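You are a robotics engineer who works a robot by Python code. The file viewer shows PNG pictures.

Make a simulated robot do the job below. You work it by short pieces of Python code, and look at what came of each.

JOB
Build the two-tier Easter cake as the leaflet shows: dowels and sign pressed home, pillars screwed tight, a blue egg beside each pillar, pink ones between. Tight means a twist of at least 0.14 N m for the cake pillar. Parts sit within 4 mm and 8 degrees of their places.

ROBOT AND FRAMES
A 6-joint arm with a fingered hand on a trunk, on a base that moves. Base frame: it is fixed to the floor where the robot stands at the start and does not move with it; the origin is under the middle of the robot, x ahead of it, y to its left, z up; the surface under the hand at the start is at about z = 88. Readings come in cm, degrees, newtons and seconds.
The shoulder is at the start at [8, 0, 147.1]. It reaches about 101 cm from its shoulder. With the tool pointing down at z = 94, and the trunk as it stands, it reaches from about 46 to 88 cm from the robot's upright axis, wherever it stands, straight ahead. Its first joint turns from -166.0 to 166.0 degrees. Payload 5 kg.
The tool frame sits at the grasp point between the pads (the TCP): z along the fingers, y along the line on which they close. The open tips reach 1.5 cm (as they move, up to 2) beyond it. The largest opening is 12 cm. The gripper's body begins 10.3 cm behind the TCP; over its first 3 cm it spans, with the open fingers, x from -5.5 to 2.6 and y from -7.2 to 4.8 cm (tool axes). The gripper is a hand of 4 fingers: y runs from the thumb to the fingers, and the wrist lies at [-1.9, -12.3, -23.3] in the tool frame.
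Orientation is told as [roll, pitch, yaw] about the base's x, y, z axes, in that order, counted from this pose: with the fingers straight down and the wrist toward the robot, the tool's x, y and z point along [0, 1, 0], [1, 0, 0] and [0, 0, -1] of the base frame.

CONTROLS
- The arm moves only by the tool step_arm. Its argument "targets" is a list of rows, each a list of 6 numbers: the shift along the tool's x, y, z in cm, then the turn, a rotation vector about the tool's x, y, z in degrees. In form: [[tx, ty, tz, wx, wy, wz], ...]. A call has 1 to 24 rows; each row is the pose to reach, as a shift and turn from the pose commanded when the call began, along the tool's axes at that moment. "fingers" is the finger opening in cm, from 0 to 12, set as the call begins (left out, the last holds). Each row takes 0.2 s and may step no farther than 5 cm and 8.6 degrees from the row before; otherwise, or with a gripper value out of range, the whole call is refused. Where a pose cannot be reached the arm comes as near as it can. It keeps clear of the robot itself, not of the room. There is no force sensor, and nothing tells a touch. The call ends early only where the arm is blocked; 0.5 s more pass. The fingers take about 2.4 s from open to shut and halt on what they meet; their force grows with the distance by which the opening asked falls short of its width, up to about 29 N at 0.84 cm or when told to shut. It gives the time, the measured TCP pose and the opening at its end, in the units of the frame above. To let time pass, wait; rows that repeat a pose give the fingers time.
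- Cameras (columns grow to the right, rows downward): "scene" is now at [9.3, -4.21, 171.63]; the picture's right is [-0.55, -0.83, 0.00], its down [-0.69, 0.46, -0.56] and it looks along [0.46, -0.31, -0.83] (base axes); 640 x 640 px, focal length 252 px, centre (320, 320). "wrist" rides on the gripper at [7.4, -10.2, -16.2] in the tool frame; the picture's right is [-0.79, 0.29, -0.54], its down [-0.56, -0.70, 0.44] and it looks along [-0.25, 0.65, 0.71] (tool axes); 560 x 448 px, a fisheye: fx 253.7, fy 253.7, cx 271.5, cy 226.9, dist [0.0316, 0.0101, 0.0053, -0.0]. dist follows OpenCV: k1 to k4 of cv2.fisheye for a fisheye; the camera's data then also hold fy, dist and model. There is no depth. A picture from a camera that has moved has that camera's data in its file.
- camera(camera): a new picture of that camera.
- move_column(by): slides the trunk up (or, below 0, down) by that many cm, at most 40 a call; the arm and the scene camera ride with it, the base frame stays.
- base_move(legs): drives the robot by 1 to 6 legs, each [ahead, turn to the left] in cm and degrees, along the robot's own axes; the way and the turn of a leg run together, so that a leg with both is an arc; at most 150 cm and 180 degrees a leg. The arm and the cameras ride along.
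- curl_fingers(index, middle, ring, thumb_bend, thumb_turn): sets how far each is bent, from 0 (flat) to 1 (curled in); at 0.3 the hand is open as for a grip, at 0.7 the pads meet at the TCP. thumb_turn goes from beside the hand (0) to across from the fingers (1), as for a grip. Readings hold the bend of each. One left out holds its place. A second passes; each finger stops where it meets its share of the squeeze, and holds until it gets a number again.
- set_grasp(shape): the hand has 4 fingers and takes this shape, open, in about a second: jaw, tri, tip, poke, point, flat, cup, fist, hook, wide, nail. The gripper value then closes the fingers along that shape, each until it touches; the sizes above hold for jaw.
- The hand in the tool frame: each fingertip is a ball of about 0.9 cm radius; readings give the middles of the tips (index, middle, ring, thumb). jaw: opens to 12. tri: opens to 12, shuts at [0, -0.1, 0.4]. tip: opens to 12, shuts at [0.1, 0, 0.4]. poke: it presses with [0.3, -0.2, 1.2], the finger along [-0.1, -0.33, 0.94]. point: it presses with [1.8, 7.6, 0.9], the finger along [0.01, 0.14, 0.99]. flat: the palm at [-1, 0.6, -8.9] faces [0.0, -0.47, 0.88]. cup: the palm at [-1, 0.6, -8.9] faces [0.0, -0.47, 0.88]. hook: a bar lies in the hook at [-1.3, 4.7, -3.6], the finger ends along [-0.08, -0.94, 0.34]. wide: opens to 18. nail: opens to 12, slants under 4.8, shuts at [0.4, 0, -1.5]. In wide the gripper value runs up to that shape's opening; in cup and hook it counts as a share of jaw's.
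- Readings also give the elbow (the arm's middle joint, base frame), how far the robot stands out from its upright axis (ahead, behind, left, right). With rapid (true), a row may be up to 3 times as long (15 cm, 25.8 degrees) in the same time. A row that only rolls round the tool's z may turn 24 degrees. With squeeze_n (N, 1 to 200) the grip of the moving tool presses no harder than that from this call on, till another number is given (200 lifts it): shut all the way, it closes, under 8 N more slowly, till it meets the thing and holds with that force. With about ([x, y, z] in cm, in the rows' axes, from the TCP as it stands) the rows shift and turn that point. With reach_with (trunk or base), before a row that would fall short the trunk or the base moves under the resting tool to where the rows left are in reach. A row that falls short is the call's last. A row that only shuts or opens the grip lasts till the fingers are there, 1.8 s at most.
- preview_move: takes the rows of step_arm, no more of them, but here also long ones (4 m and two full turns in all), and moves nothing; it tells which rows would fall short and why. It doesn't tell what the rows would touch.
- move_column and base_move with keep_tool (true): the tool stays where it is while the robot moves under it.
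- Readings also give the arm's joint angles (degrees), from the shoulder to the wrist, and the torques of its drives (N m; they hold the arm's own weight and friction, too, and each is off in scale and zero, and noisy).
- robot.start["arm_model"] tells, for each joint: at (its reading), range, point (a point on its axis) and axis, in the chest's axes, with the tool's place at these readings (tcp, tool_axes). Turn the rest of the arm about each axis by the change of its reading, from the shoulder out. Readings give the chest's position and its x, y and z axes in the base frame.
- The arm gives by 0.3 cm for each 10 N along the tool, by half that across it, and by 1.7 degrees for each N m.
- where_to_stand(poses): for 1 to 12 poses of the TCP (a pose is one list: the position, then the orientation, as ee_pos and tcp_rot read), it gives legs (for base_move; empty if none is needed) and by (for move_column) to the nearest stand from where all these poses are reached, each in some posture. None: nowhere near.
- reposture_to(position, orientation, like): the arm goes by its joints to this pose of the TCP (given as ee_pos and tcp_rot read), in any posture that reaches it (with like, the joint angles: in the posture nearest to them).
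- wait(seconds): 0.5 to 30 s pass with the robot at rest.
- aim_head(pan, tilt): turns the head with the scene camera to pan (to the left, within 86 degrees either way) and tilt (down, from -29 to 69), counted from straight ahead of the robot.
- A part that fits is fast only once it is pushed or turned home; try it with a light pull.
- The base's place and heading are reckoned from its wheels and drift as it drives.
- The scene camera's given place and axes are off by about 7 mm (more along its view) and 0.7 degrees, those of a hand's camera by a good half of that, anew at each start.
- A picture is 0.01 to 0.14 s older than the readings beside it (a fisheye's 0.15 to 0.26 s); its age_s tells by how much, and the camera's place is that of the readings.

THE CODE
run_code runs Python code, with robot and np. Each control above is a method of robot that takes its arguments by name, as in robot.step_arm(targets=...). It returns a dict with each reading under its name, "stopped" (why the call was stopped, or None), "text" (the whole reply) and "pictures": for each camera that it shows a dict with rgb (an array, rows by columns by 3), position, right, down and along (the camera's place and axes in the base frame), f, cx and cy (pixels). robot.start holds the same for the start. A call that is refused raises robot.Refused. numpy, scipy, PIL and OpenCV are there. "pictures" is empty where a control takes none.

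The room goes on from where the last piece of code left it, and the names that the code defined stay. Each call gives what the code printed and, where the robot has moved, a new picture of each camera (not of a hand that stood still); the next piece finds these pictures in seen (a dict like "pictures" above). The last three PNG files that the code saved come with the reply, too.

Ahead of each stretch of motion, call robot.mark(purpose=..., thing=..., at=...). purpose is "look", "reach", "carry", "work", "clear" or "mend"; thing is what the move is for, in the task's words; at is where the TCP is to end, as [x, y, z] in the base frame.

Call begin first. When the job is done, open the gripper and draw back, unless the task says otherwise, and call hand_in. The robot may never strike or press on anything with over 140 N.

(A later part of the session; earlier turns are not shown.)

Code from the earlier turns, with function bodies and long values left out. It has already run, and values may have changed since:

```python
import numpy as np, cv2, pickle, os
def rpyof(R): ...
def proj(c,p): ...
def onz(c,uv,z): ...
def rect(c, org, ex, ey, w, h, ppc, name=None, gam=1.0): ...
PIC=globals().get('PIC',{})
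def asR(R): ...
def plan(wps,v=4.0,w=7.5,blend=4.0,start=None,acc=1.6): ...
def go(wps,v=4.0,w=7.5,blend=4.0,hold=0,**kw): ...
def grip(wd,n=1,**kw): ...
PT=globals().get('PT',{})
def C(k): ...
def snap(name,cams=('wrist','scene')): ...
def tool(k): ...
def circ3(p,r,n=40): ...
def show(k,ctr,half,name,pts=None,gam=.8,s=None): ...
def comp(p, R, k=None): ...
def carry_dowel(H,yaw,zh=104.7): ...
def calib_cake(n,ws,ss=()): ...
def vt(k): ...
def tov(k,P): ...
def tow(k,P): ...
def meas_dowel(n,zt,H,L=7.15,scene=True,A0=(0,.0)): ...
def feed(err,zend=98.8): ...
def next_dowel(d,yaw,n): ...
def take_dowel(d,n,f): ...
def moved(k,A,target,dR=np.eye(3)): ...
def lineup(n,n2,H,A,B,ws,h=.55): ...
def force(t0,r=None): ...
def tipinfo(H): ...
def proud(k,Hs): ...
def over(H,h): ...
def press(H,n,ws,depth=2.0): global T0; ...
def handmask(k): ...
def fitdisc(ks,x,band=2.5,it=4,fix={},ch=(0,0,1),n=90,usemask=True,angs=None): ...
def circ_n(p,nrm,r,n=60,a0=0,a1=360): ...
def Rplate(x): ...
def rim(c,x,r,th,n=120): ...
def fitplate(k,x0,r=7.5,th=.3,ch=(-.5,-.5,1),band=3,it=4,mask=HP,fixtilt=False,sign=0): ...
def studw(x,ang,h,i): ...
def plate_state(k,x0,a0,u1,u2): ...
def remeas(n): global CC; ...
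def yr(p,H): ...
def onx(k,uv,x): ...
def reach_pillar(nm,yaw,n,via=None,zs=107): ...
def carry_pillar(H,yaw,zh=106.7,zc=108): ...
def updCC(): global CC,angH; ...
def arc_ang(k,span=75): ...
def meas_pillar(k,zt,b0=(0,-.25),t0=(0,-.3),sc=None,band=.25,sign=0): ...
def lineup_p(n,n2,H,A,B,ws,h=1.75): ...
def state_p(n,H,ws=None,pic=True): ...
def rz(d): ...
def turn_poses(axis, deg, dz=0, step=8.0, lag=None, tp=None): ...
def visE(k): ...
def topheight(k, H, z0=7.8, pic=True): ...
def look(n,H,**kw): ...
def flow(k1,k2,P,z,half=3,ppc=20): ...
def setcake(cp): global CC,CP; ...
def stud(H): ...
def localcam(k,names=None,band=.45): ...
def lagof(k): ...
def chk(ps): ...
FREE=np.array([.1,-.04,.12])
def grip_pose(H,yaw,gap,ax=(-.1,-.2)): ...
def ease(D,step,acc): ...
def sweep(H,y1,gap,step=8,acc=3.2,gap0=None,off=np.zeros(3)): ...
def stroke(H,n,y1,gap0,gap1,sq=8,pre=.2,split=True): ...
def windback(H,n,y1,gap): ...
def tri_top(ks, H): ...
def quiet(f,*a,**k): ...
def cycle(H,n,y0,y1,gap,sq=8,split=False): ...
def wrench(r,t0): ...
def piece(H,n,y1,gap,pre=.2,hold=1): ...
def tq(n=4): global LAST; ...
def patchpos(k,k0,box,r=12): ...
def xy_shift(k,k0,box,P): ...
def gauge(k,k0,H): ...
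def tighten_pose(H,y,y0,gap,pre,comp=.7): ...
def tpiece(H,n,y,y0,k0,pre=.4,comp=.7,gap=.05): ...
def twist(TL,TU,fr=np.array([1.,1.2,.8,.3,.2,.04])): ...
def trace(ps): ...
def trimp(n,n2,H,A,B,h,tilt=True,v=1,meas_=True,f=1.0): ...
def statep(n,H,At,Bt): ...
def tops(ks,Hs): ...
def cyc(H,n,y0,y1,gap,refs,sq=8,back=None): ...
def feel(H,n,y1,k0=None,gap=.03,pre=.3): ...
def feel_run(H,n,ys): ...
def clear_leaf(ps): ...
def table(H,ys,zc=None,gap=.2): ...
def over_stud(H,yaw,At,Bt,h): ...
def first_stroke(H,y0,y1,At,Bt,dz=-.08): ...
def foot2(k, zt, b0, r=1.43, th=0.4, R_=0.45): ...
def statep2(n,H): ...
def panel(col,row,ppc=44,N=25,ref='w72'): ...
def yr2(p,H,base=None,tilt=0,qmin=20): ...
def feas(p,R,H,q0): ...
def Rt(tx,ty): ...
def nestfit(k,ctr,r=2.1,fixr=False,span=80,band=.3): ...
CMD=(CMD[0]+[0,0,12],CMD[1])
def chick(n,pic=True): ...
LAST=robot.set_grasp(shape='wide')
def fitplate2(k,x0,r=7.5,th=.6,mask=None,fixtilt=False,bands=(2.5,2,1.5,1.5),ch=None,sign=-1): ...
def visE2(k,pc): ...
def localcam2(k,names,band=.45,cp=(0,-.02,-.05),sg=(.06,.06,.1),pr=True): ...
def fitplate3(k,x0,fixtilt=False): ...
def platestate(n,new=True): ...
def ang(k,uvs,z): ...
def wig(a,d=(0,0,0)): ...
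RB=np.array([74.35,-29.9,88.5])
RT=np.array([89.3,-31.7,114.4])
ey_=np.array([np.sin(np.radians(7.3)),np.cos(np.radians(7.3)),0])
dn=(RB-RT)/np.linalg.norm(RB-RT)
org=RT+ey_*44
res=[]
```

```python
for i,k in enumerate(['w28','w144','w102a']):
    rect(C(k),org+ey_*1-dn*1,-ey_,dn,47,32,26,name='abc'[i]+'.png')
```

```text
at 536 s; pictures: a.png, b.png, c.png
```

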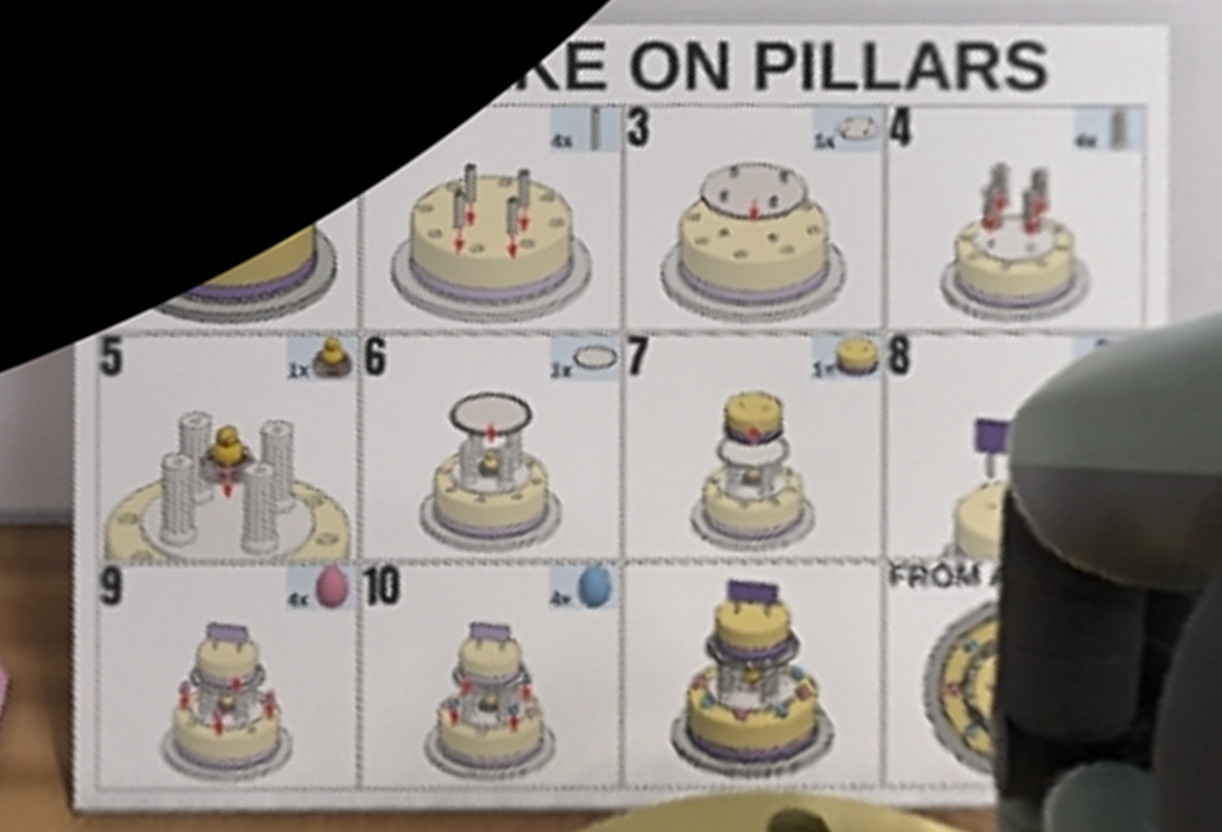

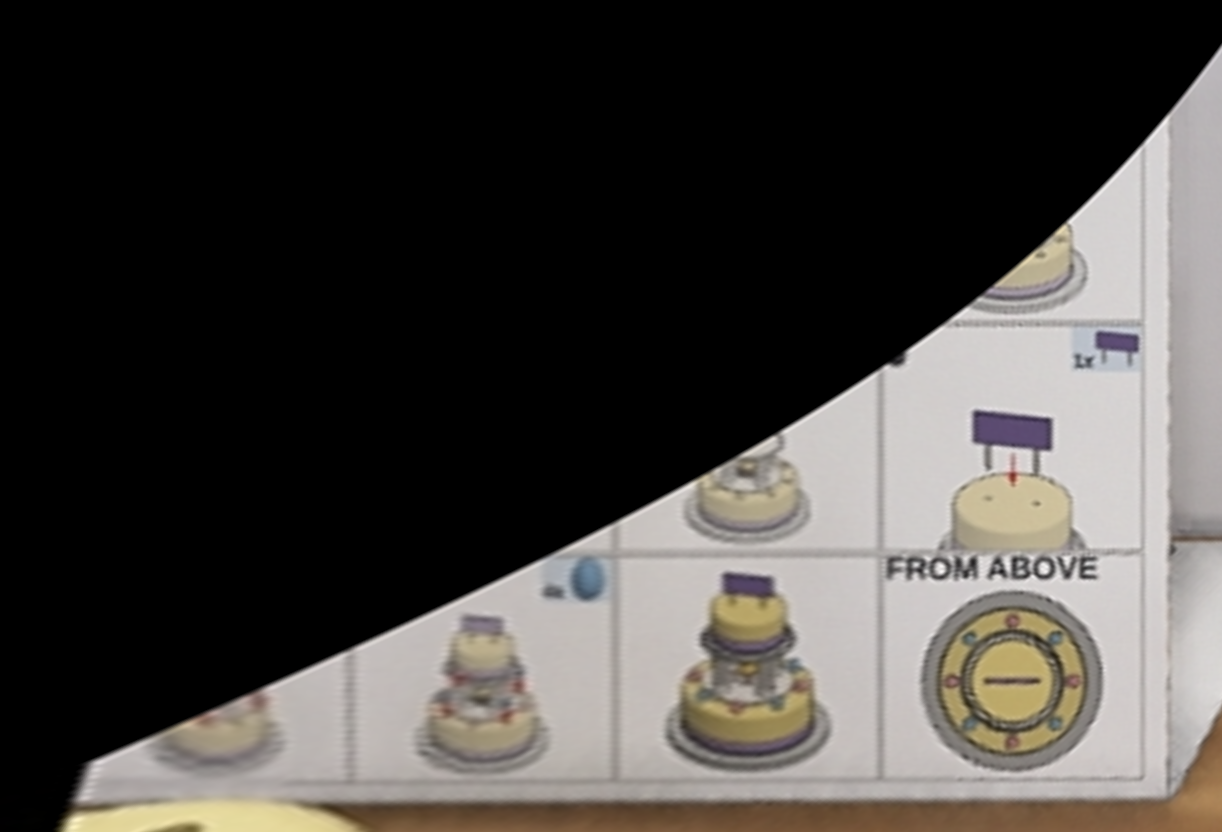

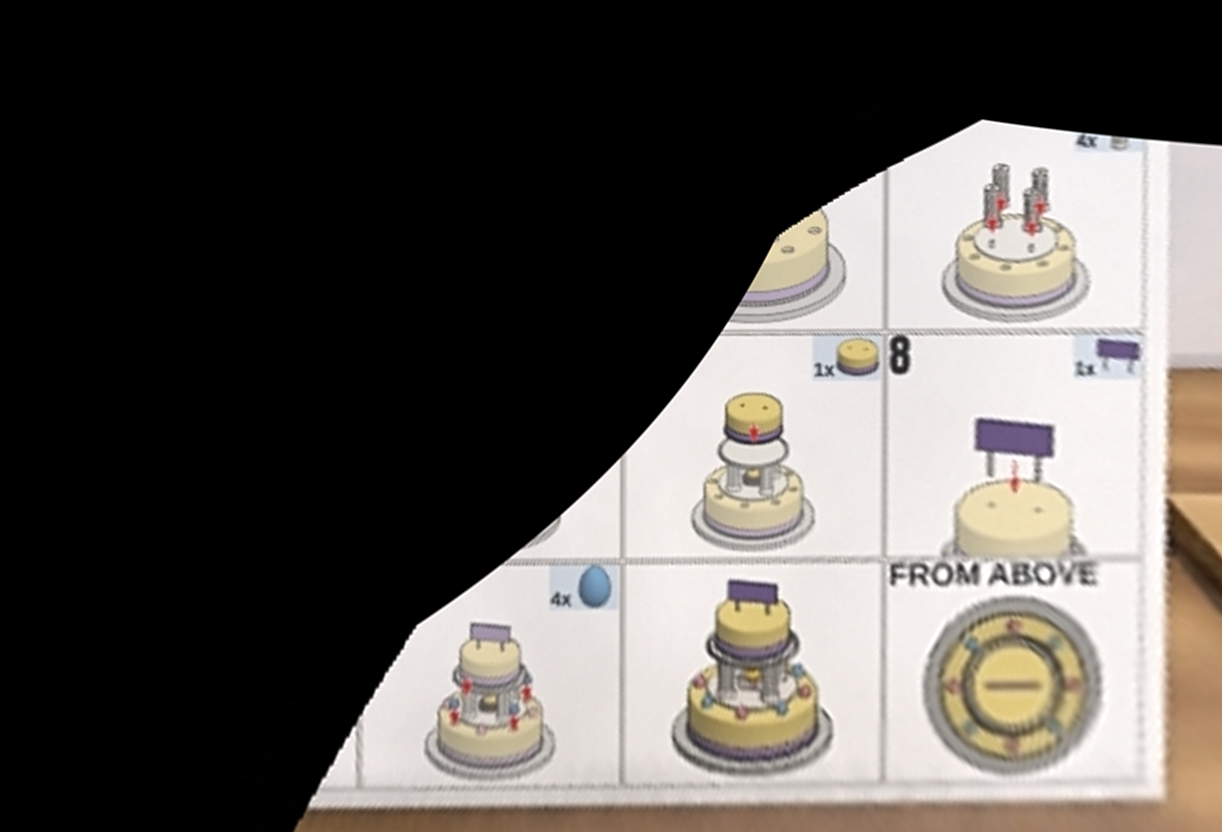

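```python
print(PT['h0'],PT['h1'])
TC=(np.array(PT['h0'])+np.array(PT['h1']))/2;print(TC)
for i,k in enumerate(['w107','w143','w94']):
    pts=[circ3(np.r_[TC[:2],TC[2]-.2],5.9,80),circ3(np.r_[TC[:2],89.53+2.3],5.9,80),circ3(np.r_[TC[:2],89.53+.4],6.2,80),np.array([PT['h0'],PT['h1']])]
    show(k,[66.9,-78.1,93],80,'abc'[i]+'.png',gam=1,pts=[np.array([proj(C(k),p) for p in P]) for P in pts])
```

```text
[ 69.39 -78.48  96.12] [ 64.49 -77.79  96.12]
[ 66.94 -78.13  96.12]
at 536 s; pictures: a.png, b.png, c.png
```

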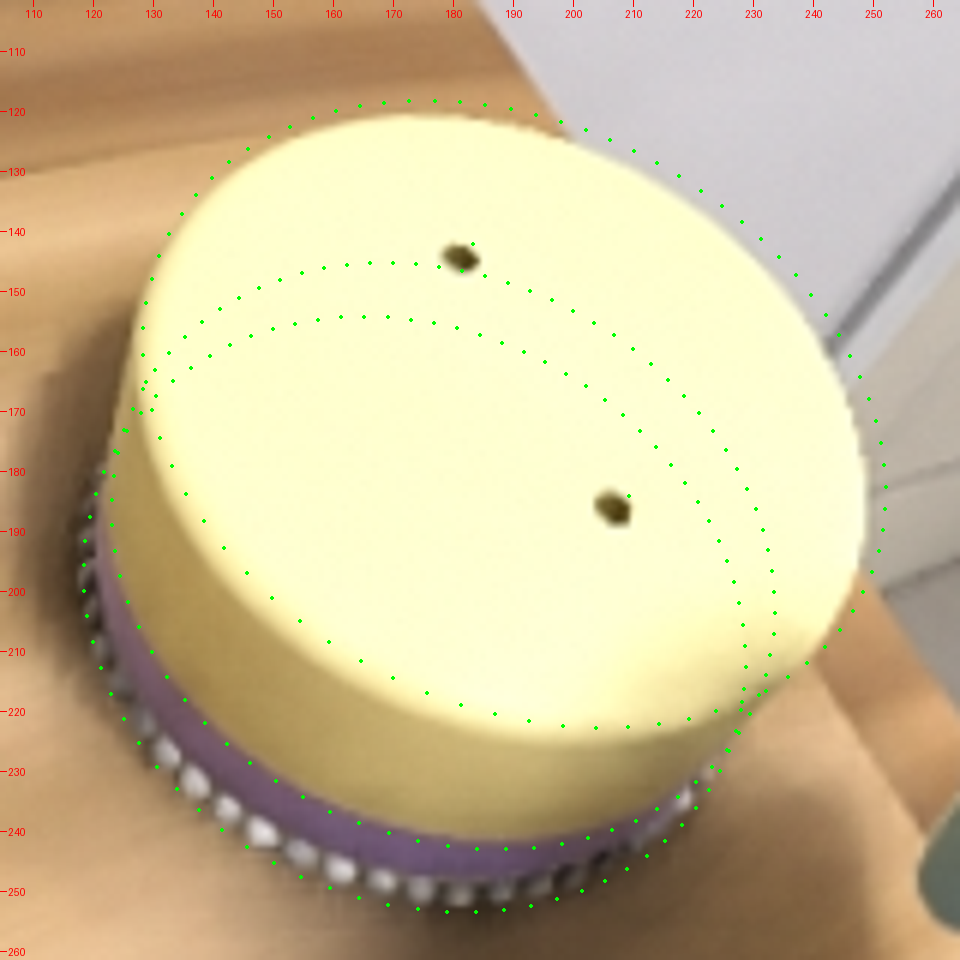

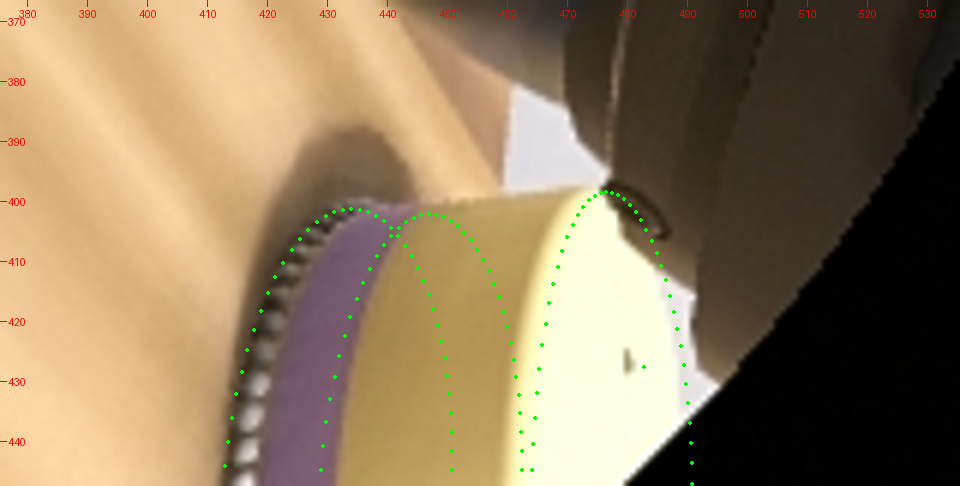

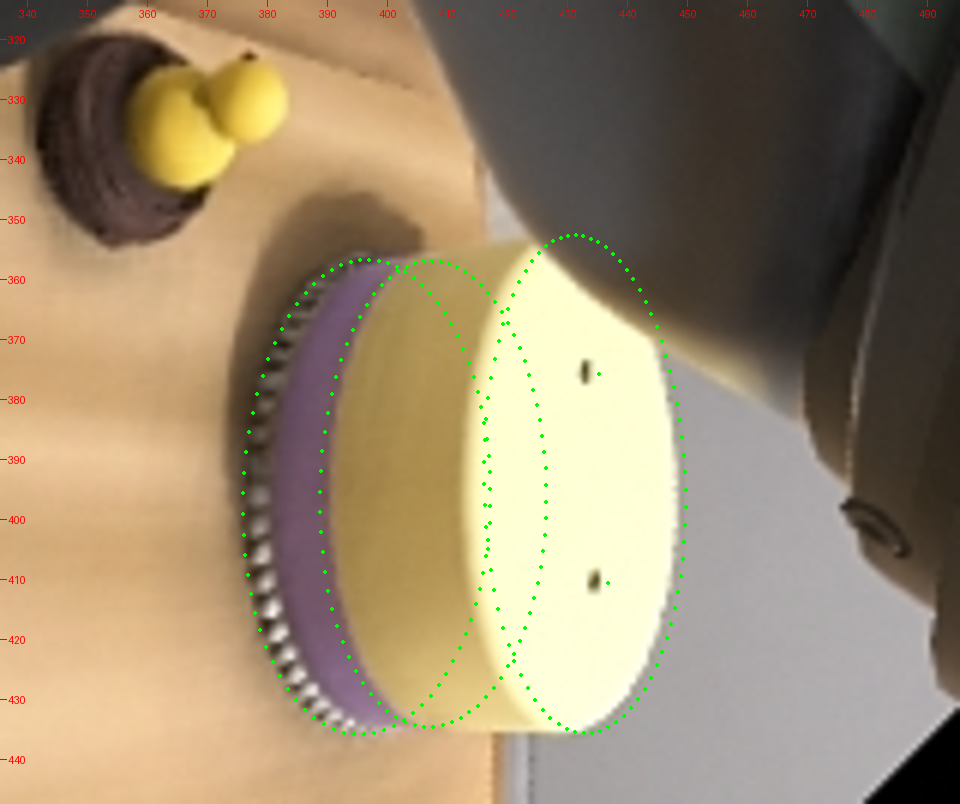

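```python
import cv2
from scipy import ndimage as ndi
def blob(k,uv,rad=6,ch=1):
    im=C(k)['rgb'].astype(float)[...,ch];u,v=int(round(uv[0])),int(round(uv[1]))
    for it in range(2):
        W=im[v-rad:v+rad+1,u-rad:u+rad+1]
        if W.shape!=(2*rad+1,2*rad+1): return None
        bg=np.percentile(W,75);d=bg-W;m=d.max()
        if m<25: return None
        w=np.clip(d/(.6*m),0,1);w[w<.2]=0
        lab,n=ndi.label(w>0);l=lab[np.unravel_index(d.argmax(),d.shape)];w=w*(lab==l)
        yy,xx=np.mgrid[-rad:rad+1,-rad:rad+1];cu,cv_=u+(w*xx).sum()/w.sum(),v+(w*yy).sum()/w.sum();u,v=int(round(cu)),int(round(cv_))
    return np.array([cu,cv_]),w.sum()
ks=[]
for k in PIC:
    if k[0]!='w':continue
    try:
        a=proj(C(k),[66.9,-78.1,95.7]);d=np.linalg.norm(C(k)['position']-np.array([66.9,-78.1,95.7]))
        if d<42 and 15<a[0]<545 and 15<a[1]<433: ks.append((k,round(d),a.round()))
    except: pass
print(ks)
for h in['h0','h1']:
    obs=[]
    for k in ['w106','w107','w108','w109','w94','w143','w38','w40','w76','w77']:
        b=blob(k,proj(C(k),PT[h]-[0,0,.45]))
        print(h,k,b)
        if b and b[1]<60: obs.append((k,b[0]))
    globals()['o_'+h]=obs
```

```text
[('w20', 41, array([407., 257.])), ('w38', 33, array([351., 366.])), ('w39', 27, array([436., 356.])), ('w40', 27, array([431., 357.])), ('w41', 29, array([402., 363.])), ('w76', 36, array([400., 304.])), ('w77', 36, array([400., 304.])), ('w93', 42, array([433., 394.])), ('w94', 42, array([434., 394.])), ('w107', 23, array([194., 166.])), ('w108', 23, array([198., 165.])), ('w109', 23, array([198., 165.])), ('w126', 31, array([345., 237.])), ('w127', 31, array([346., 238.])), ('w128', 31, array([335., 214.])), ('w129', 29, array([354., 199.])), ('w130', 29, array([354., 200.])), ('w131', 37, array([305.,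 251.])), ('w132', 37, array([305., 251.]))]
h0 w106 (array([299.12,  73.74]), np.float64(101.03086419753087))
h0 w107 (array([181.3 , 144.64]), np.float64(22.400343642611684))
h0 w108 (array([185.42, 143.02]), np.float64(21.41580756013746))
h0 w109 (array([185.38, 142.83]), np.float64(22.033670033670035))
h0 w94 (array([433.15, 375.47]), np.float64(6.3425925925925934))
h0 w143 (array([480.29, 426.88]), np.float64(6.222222222222222))
h0 w38 (array([359.2 , 350.85]), np.float64(9.133744855967077))
h0 w40 None
h0 w76 None
h0 w77 None
h1 w106 (array([300.56,  99.1 ]), np.float64(98.35256410256409))
h1 w107 (array([206.75, 186.32]), np.float64(27.71502590673575))
h1 w108 (array([211.35, 184.75]), np.float64(28.934707903780073))
h1 w109 (array([211.26, 184.5 ]), np.float64(29.125))
h1 w94 (array([434.54, 410.44]), np.float64(6.668639053254439))
h1 w143 None
h1 w38 (array([343.65, 382.11]), np.float64(12.783783783783782))
h1 w40 (array([428.13, 376.9 ]), np.float64(13.062056737588653))
h1 w76 (array([394.49, 311.55]), np.float64(10.444444444444445))
h1 w77 (array([393.72, 311.66]), np.float64(9.643678160919539))
at 536 s; pictures: none, as the robot has not moved
```

```python
from scipy.optimize import least_squares
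def trik(obs,x0):
    f=lambda x:np.concatenate([np.array(proj(C(k),x))-uv for k,uv in obs])
    s=least_squares(f,np.array(x0,float));return s.x,s.fun.round(1)
for h in['h0','h1']:
    obs=globals()['o_'+h]
    print(h,*trik(obs,PT[h]))
    for k,uv in obs: print('   ',k,onz(C(k),uv,95.6))
for i,k in enumerate(['w126','w129','w38']):
    show(k,[66.9,-78.1,93],70,'abc'[i]+'.png',gam=1)
```

```text
h0 [ 69.5  -78.51  95.78] [ 0.5 -0.9 -0.1  0.5  0.   0.6  0.1 -0.2 -0.   0.3 -0.2 -0.7]
    w107 [ 69.54 -78.55  95.6 ]
    w108 [ 69.67 -78.72  95.6 ]
    w109 [ 69.69 -78.72  95.6 ]
    w94 [ 69.45 -78.89  95.6 ]
    w143 [ 69.76 -79.14  95.6 ]
    w38 [ 69.58 -78.77  95.6 ]
h1 [ 64.59 -77.85  95.77] [ 0.8 -1.  -0.   0.2  0.1  0.5  0.1 -0.6 -0.1 -0.6 -0.3  0.6 -0.7 -0.4  0.1 -0.5]
    w107 [ 64.61 -77.85  95.6 ]
    w108 [ 64.67 -78.01  95.6 ]
    w109 [ 64.7  -78.01  95.6 ]
    w94 [ 64.45 -78.16  95.6 ]
    w38 [ 64.63 -78.07  95.6 ]
    w40 [ 64.86 -78.21  95.6 ]
    w76 [ 64.98 -78.09  95.6 ]
    w77 [ 64.79 -78.    95.6 ]
at 536 s; pictures: a.png, b.png, c.png
```

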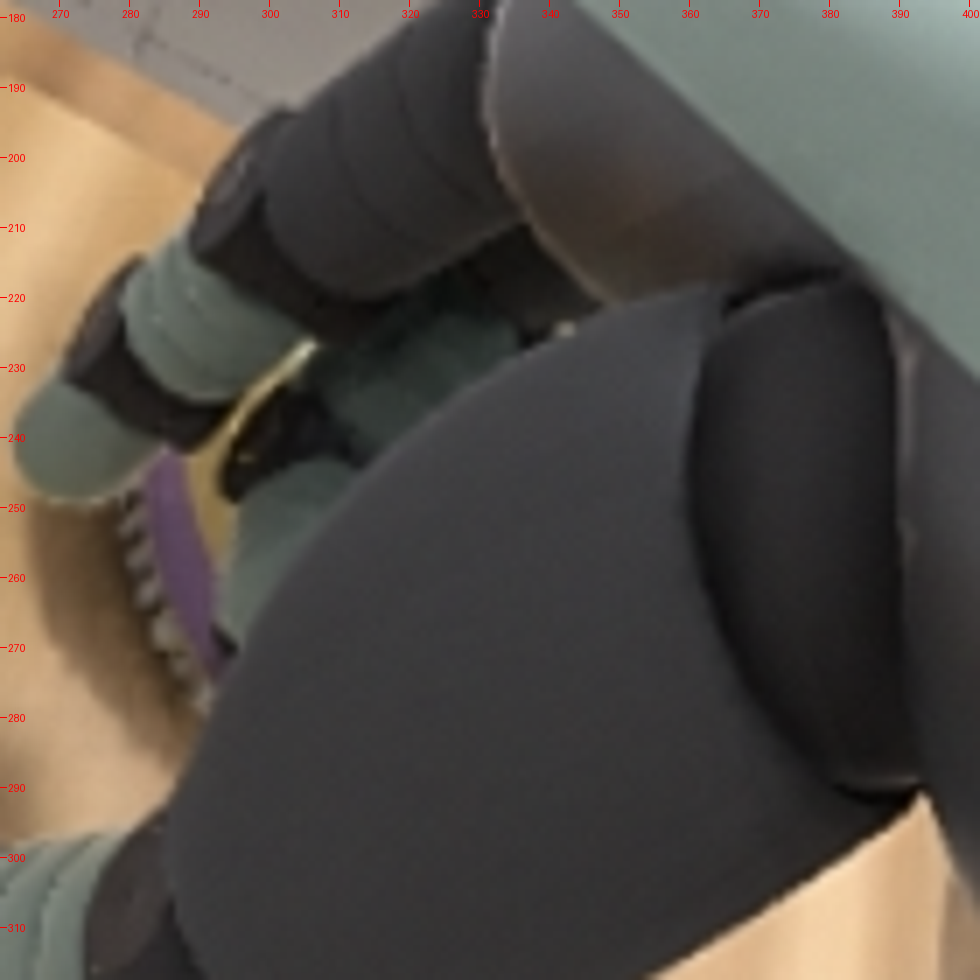

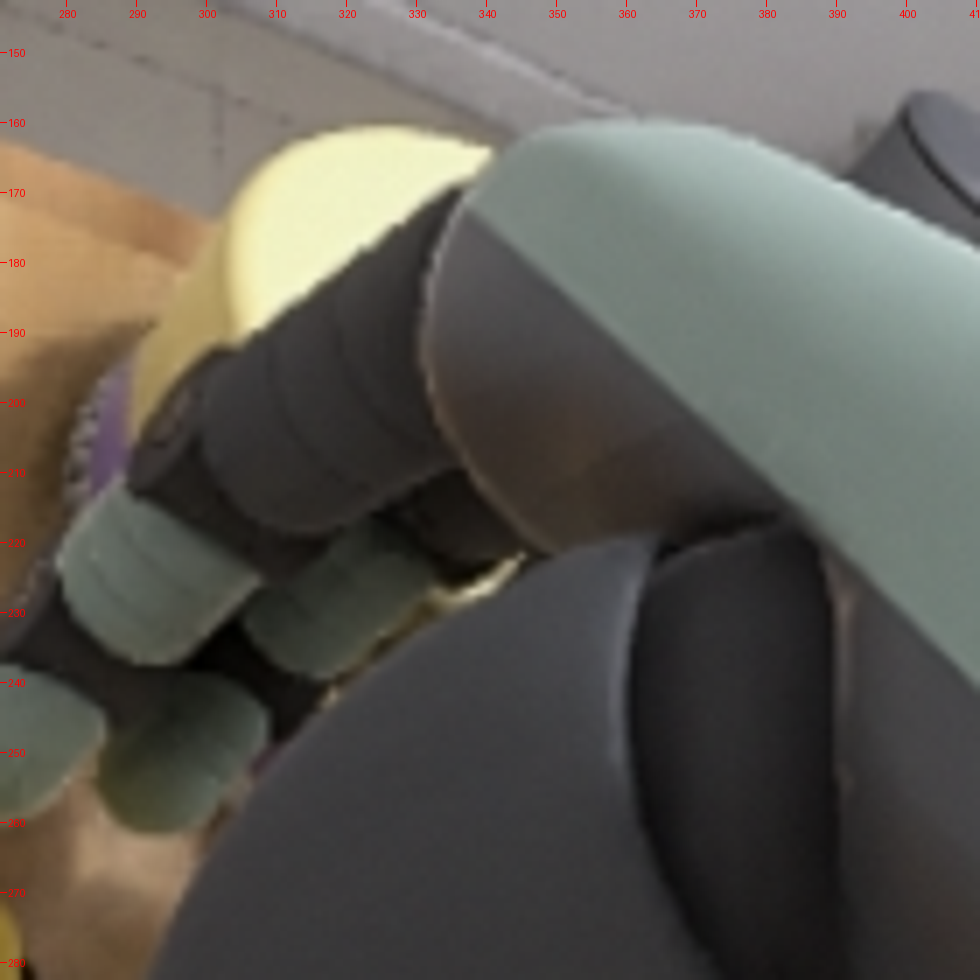

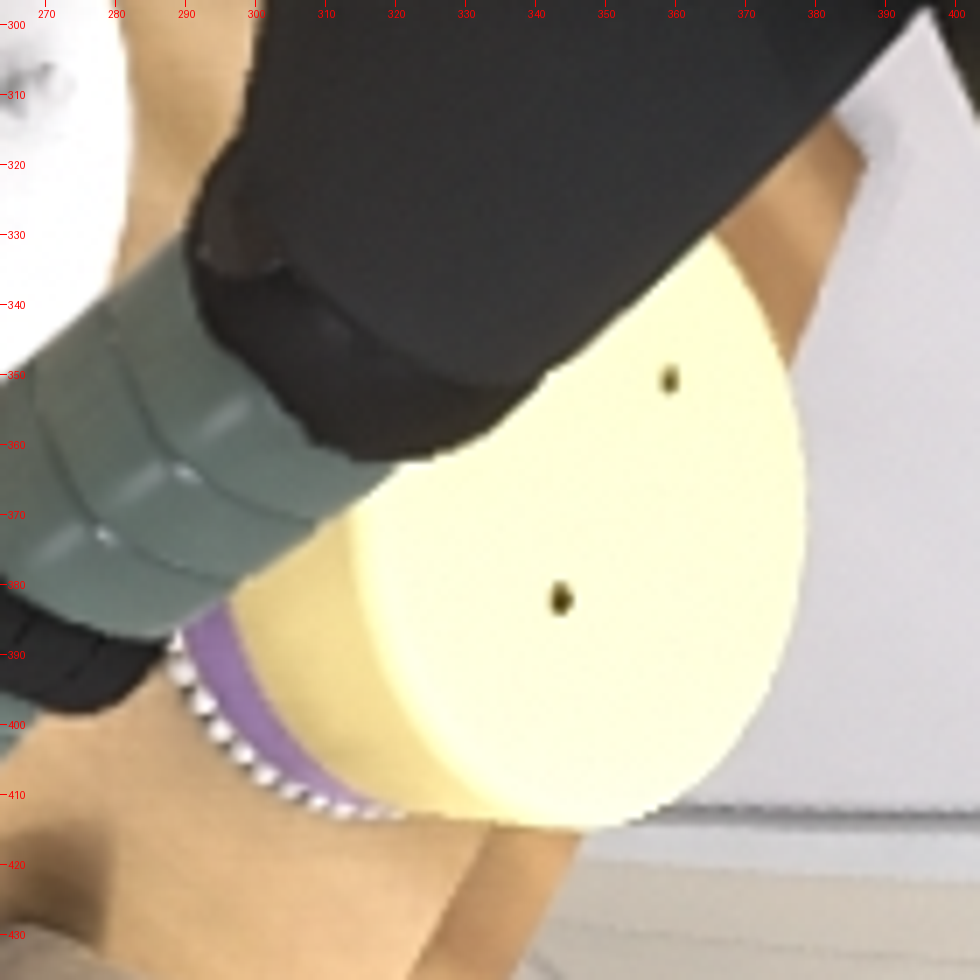

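```python
PT['h0']=np.array([69.5,-78.51,95.78]);PT['h1']=np.array([64.59,-77.85,95.77]);TC=(PT['h0']+PT['h1'])/2;print(TC,np.degrees(np.arctan2(*(PT['h0']-PT['h1'])[[1,0]])))
for i,k in enumerate(['w109','w38','w94']):
    pts=[circ3(np.r_[TC[:2],TC[2]-.4],5.95,80),circ3(np.r_[TC[:2],89.53+2.5],5.95,80),circ3(np.r_[TC[:2],89.53+.35],6.0,80),np.array([PT['h0'],PT['h1']])]
    show(k,[66.9,-78.1,93],80,'abc'[i]+'.png',gam=1,pts=[np.array([proj(C(k),p) for p in P]) for P in pts])
for H in (144,147,150.3,153,156):
    print(H,'pick',yr2(np.array([67.3,-78.2,92.7]),H),'above',yr2(np.array([67.3,-78.2,100]),H),'place',yr2(np.array([60.35,-10.68,108.3]),H),'over',yr2(np.array([60.35,-10.68,111.5]),H),yr2(np.array([60.35,-10.68,114]),H))
```

```text
[ 67.05 -78.18  95.78] -7.6557832995140735
144 pick [-97, 11] above [-109, 23] place [-39, 97] over [-27, 89] [-19, 81]
147 pick [-89, 7] above [-105, 19] place [-47, 105] over [-39, 97] [-31, 89]
150.3 pick [-81, -5] above [-97, 15] place [-55, 117] over [-47, 105] [-39, 101]
153 pick [-69, -13] above [-93, 7] place [-63, 133] over [-51, 117] [-47, 109]
156 pick [-49, -33] above [-85, 3] place [-71, 145] over [-59, 129] [-55, 117]
at 536 s; pictures: a.png, b.png, c.png
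```

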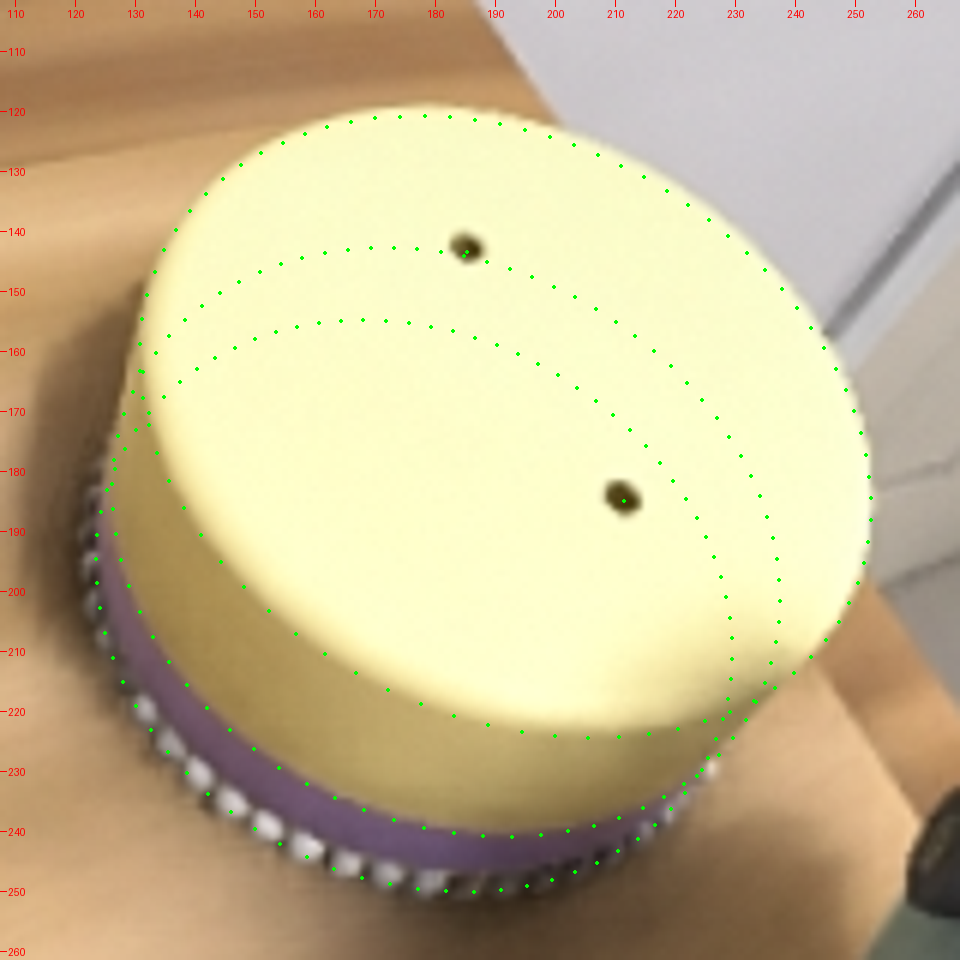

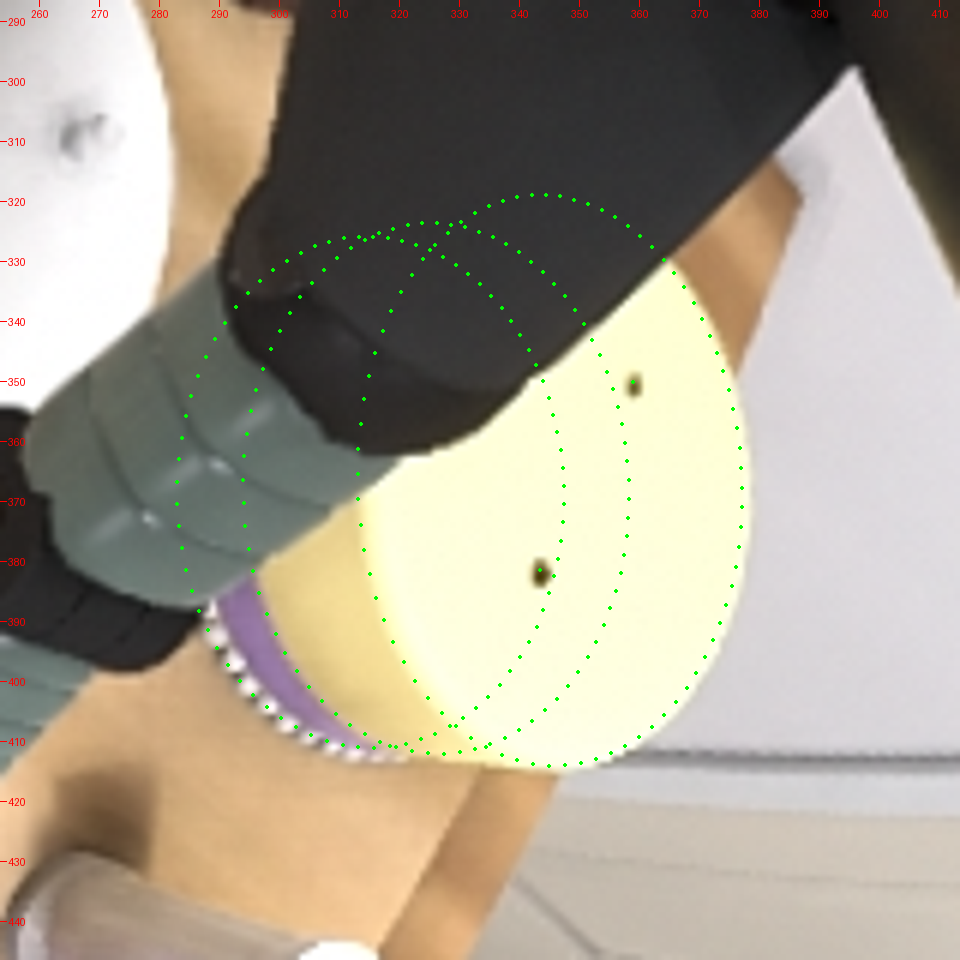

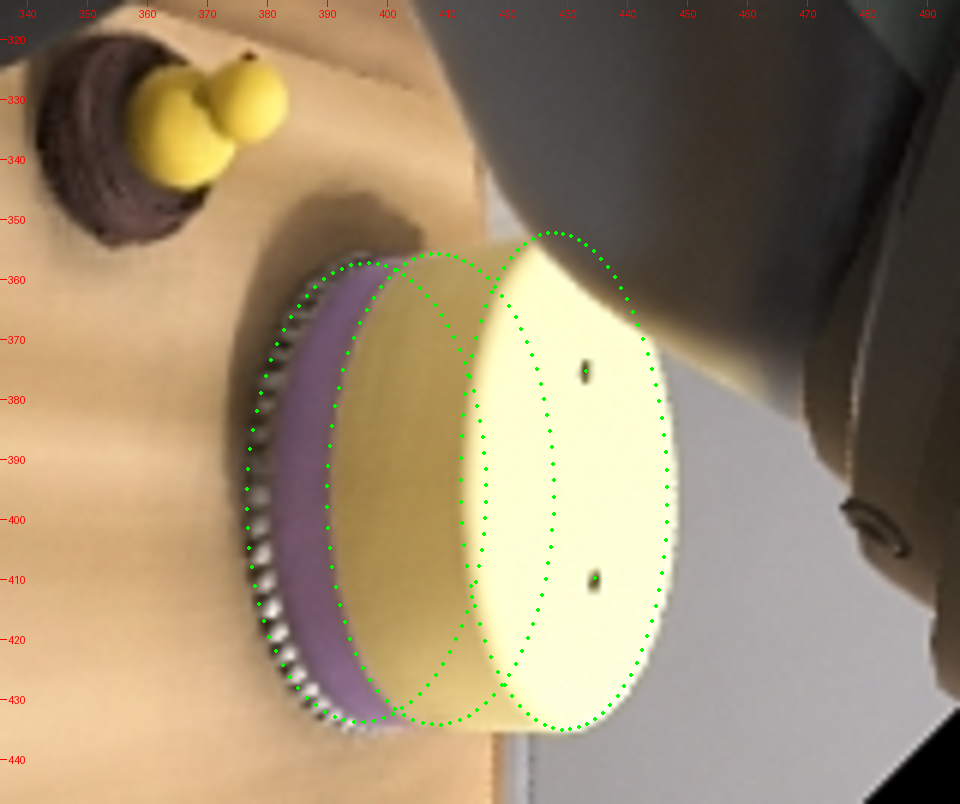

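```python
robot.mark(purpose="clear",thing="top plate",at=[60.3,-10.0,109.5])
go([(CMD[0]+[0,0,.15],CMD[1])],v=.2,hold=3,fingers=16.3)
print(LAST['fingertips'])
x,ctr=platestate('154')
```

```text
t 537.3 pos [60.33, -9.95, 104.71] rot [0.2, -1.4, 10.2] w 16.31 q [-34.3, 20.9, 0.0, 99.9, -10.4, -83.8, 14.7] stop None
[[0.81, 9.05, -1.14], [-1.36, 9.09, -0.97], [-3.59, 9.0, -1.41], [-0.03, -9.36, -1.09]]
w154 hollows 2 cake [ 0.01 -0.   -0.06] dp [-0.02 -0.04 -0.01 -0.01  0.01 -0.  ] rms 0.01
seen vt [-0.61 -0.15 -0.62] [0.71 0.75] 0.12 49 | seen-ctr [ 0.07 -0.03  0.34] carried-ctr [0.07 0.01 0.3 ] yaw 10.44 [-0.06 -1.4 ] F [ 1.14 -0.    0.35]
at 537 s; pictures: scene, wrist, a.png
```

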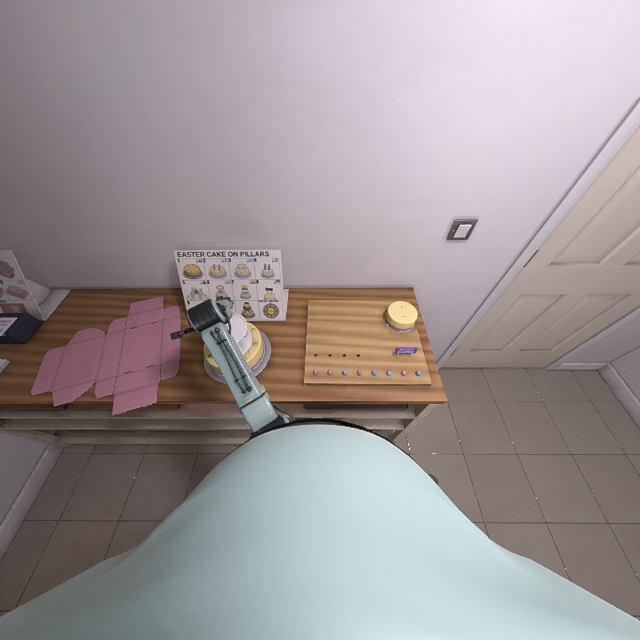

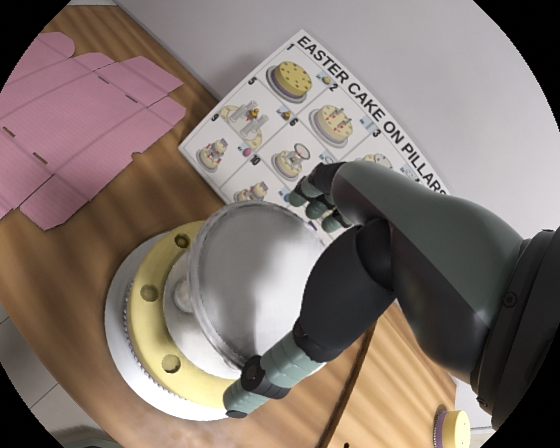

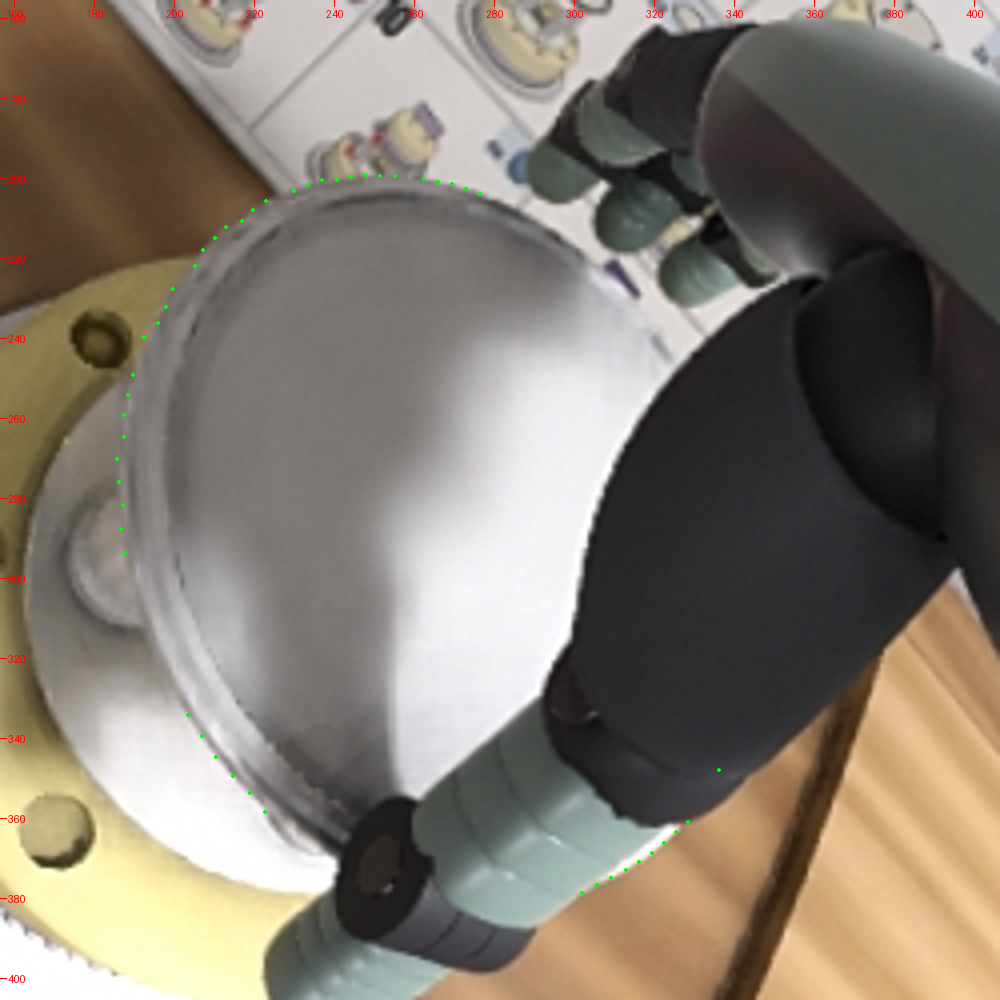

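```python
TP=x[:3].copy();print(TP)
YC=-47;Rg=asR(YC);pg=np.r_[TC[:2],94.25]+Rg[:,0]*.6+FREE
wps=[(CMD[0]+[0,0,4.5],CMD[1]),(np.r_[pg[:2],103]+[-1,8,0],asR(YC+5)),(np.r_[pg[:2],99.5],Rg),(pg,Rg)]
ps=plan(wps,v=4,w=7.5,blend=3.5);print(len(ps));chk(ps);print(clear_leaf(ps))
for p,R in ps: print(p.round(1),rpyof(R).round(0))
```

```text
[ 60.45 -10.64 105.3 ]
22
rows 22 err 0.00 step 9 margin 24 [ 25.  40.   0.  49. -11. -54.  19.]
leaflet [31.24 11.7  12.43 28.28 17.69 20.34 32.64 29.91 41.26]
None
[ 60.6  -9.9 106.2] [ 0. -1. 10.]
[ 60.6 -10.5 108.8] [ 0. -1. 10.]
[ 61.  -14.2 109. ] [ 0. -1.  6.]
[ 61.4 -18.  108.6] [ 0. -1.  3.]
[ 61.8 -21.9 108.1] [ 0. -1. -0.]
[ 62.2 -25.7 107.7] [ 0. -1. -4.]
[ 62.5 -29.6 107.3] [ 0. -1. -7.]
[ 62.9 -33.4 106.9] [  0.  -1. -10.]
[ 63.3 -37.2 106.5] [  0.  -1. -14.]
[ 63.7 -41.1 106.1] [  0.  -1. -17.]
[ 64.1 -44.9 105.7] [  0.  -1. -20.]
[ 64.5 -48.8 105.3] [  0.  -0. -24.]
[ 64.9 -52.6 104.8] [  0.  -0. -27.]
[ 65.2 -56.5 104.4] [  0.  -0. -30.]
[ 65.6 -60.3 104. ] [  0.  -0. -34.]
[ 66.  -64.2 103.6] [  0.  -0. -37.]
[ 66.4 -68.  103.1] [  0.  -0. -40.]
[ 66.8 -71.7 102.1] [  0.   0. -43.]
[ 67.3 -75.3 100.6] [  0.   0. -45.]
[ 67.6 -77.7  98. ] [  0.   0. -47.]
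[ 67.6 -77.8  95.4] [  0.   0. -47.]
[ 67.6 -77.8  94.4] [  0.   0. -47.]
at 537 s; pictures: none, as the robot has not moved
```

```python
robot.mark(purpose="reach",thing="top cake",at=list((pg-FREE).round(1)))
go(wps,v=4,w=7.5,blend=3.5,hold=1)
snap('155');k='w155';print(tool(k)[0],tov(k,TC))
pts=[circ3(np.r_[TC[:2],TC[2]-.3],6,80),np.array([PT['h0'],PT['h1']])]
show(k,TC-[0,0,2],130,'a.png',gam=1,pts=[np.array([proj(C(k),p) for p in P]) for P in pts])
```

```text
t 542.1 pos [67.3, -78.08, 94.01] rot [-0.2, 0.1, -47.0] w 16.31 q [25.0, 40.0, 0.0, 49.5, -11.1, -54.1, 18.5] stop None
[ 67.35 -78.04  94.07] [-0.31 -0.3  -1.71]
at 542 s; pictures: scene, wrist, a.png
```

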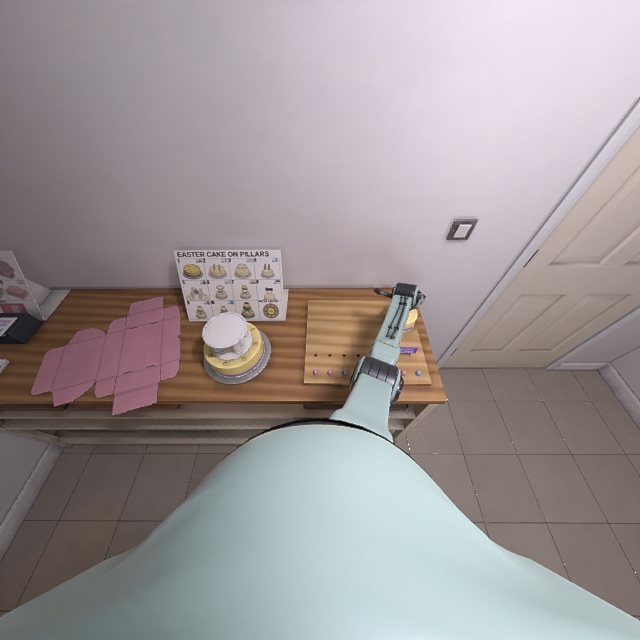

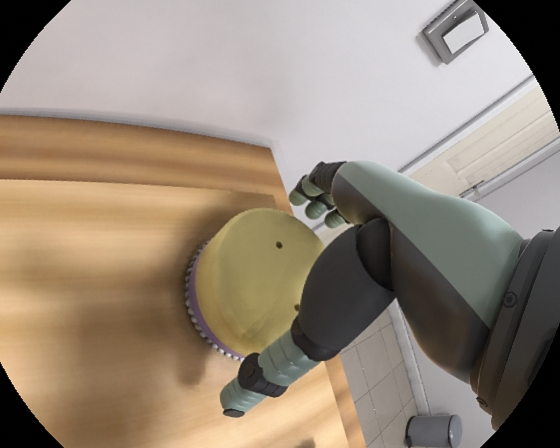

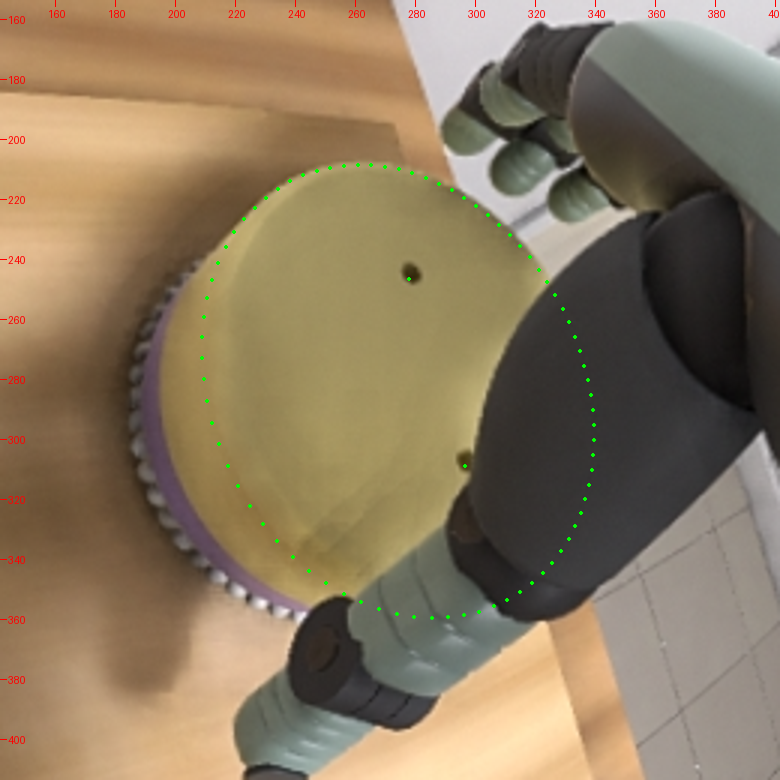

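```python
k='w155'
for h in('h0','h1'):
    b=blob(k,proj(C(k),PT[h]),rad=5);print(h,b,onz(C(k),b[0],95.78))
robot.mark(purpose="reach",thing="top cake",at=list((pg-FREE).round(1)))
T0=tq()
grip(10,1,squeeze_n=12)
print(LAST['fingertips'],LAST['gripper_width'],LAST['bend'],force(T0))
snap('156');k='w156'
pts=[circ3(np.r_[TC[:2],TC[2]-.3],6,80),np.array([PT['h0'],PT['h1']])]
show(k,TC-[0,0,2],130,'a.png',gam=1,pts=[np.array([proj(C(k),p) for p in P]) for P in pts])
```

```text
h0 (array([278.71, 244.69]), np.float64(37.15841584158416)) [ 69.62 -78.67  95.78]
h1 (array([299.43, 307.95]), np.float64(82.21052631578948)) [ 64.56 -78.14  95.78]
mean [-0.16 26.83 -1.81  9.64 -0.24  0.99 -0.03] sd [0.36 0.54 0.41 0.44 0.04 0.08 0.08]
t 546.0 pos [67.29, -78.03, 94.05] rot [-0.2, -0.1, -46.8] w 11.82 q [25.0, 39.7, 0.0, 49.8, -11.2, -53.9, 18.5] stop None
[[0.77, 6.79, 0.46], [-1.46, 6.37, 0.49], [-3.53, 6.05, 0.05], [0.18, -6.9, 0.16]] 11.82 [0.32, 0.34, 0.36, 0.37, 0.97] [ 0.86 -0.16 -0.91]
at 546 s; pictures: scene, wrist, a.png
```

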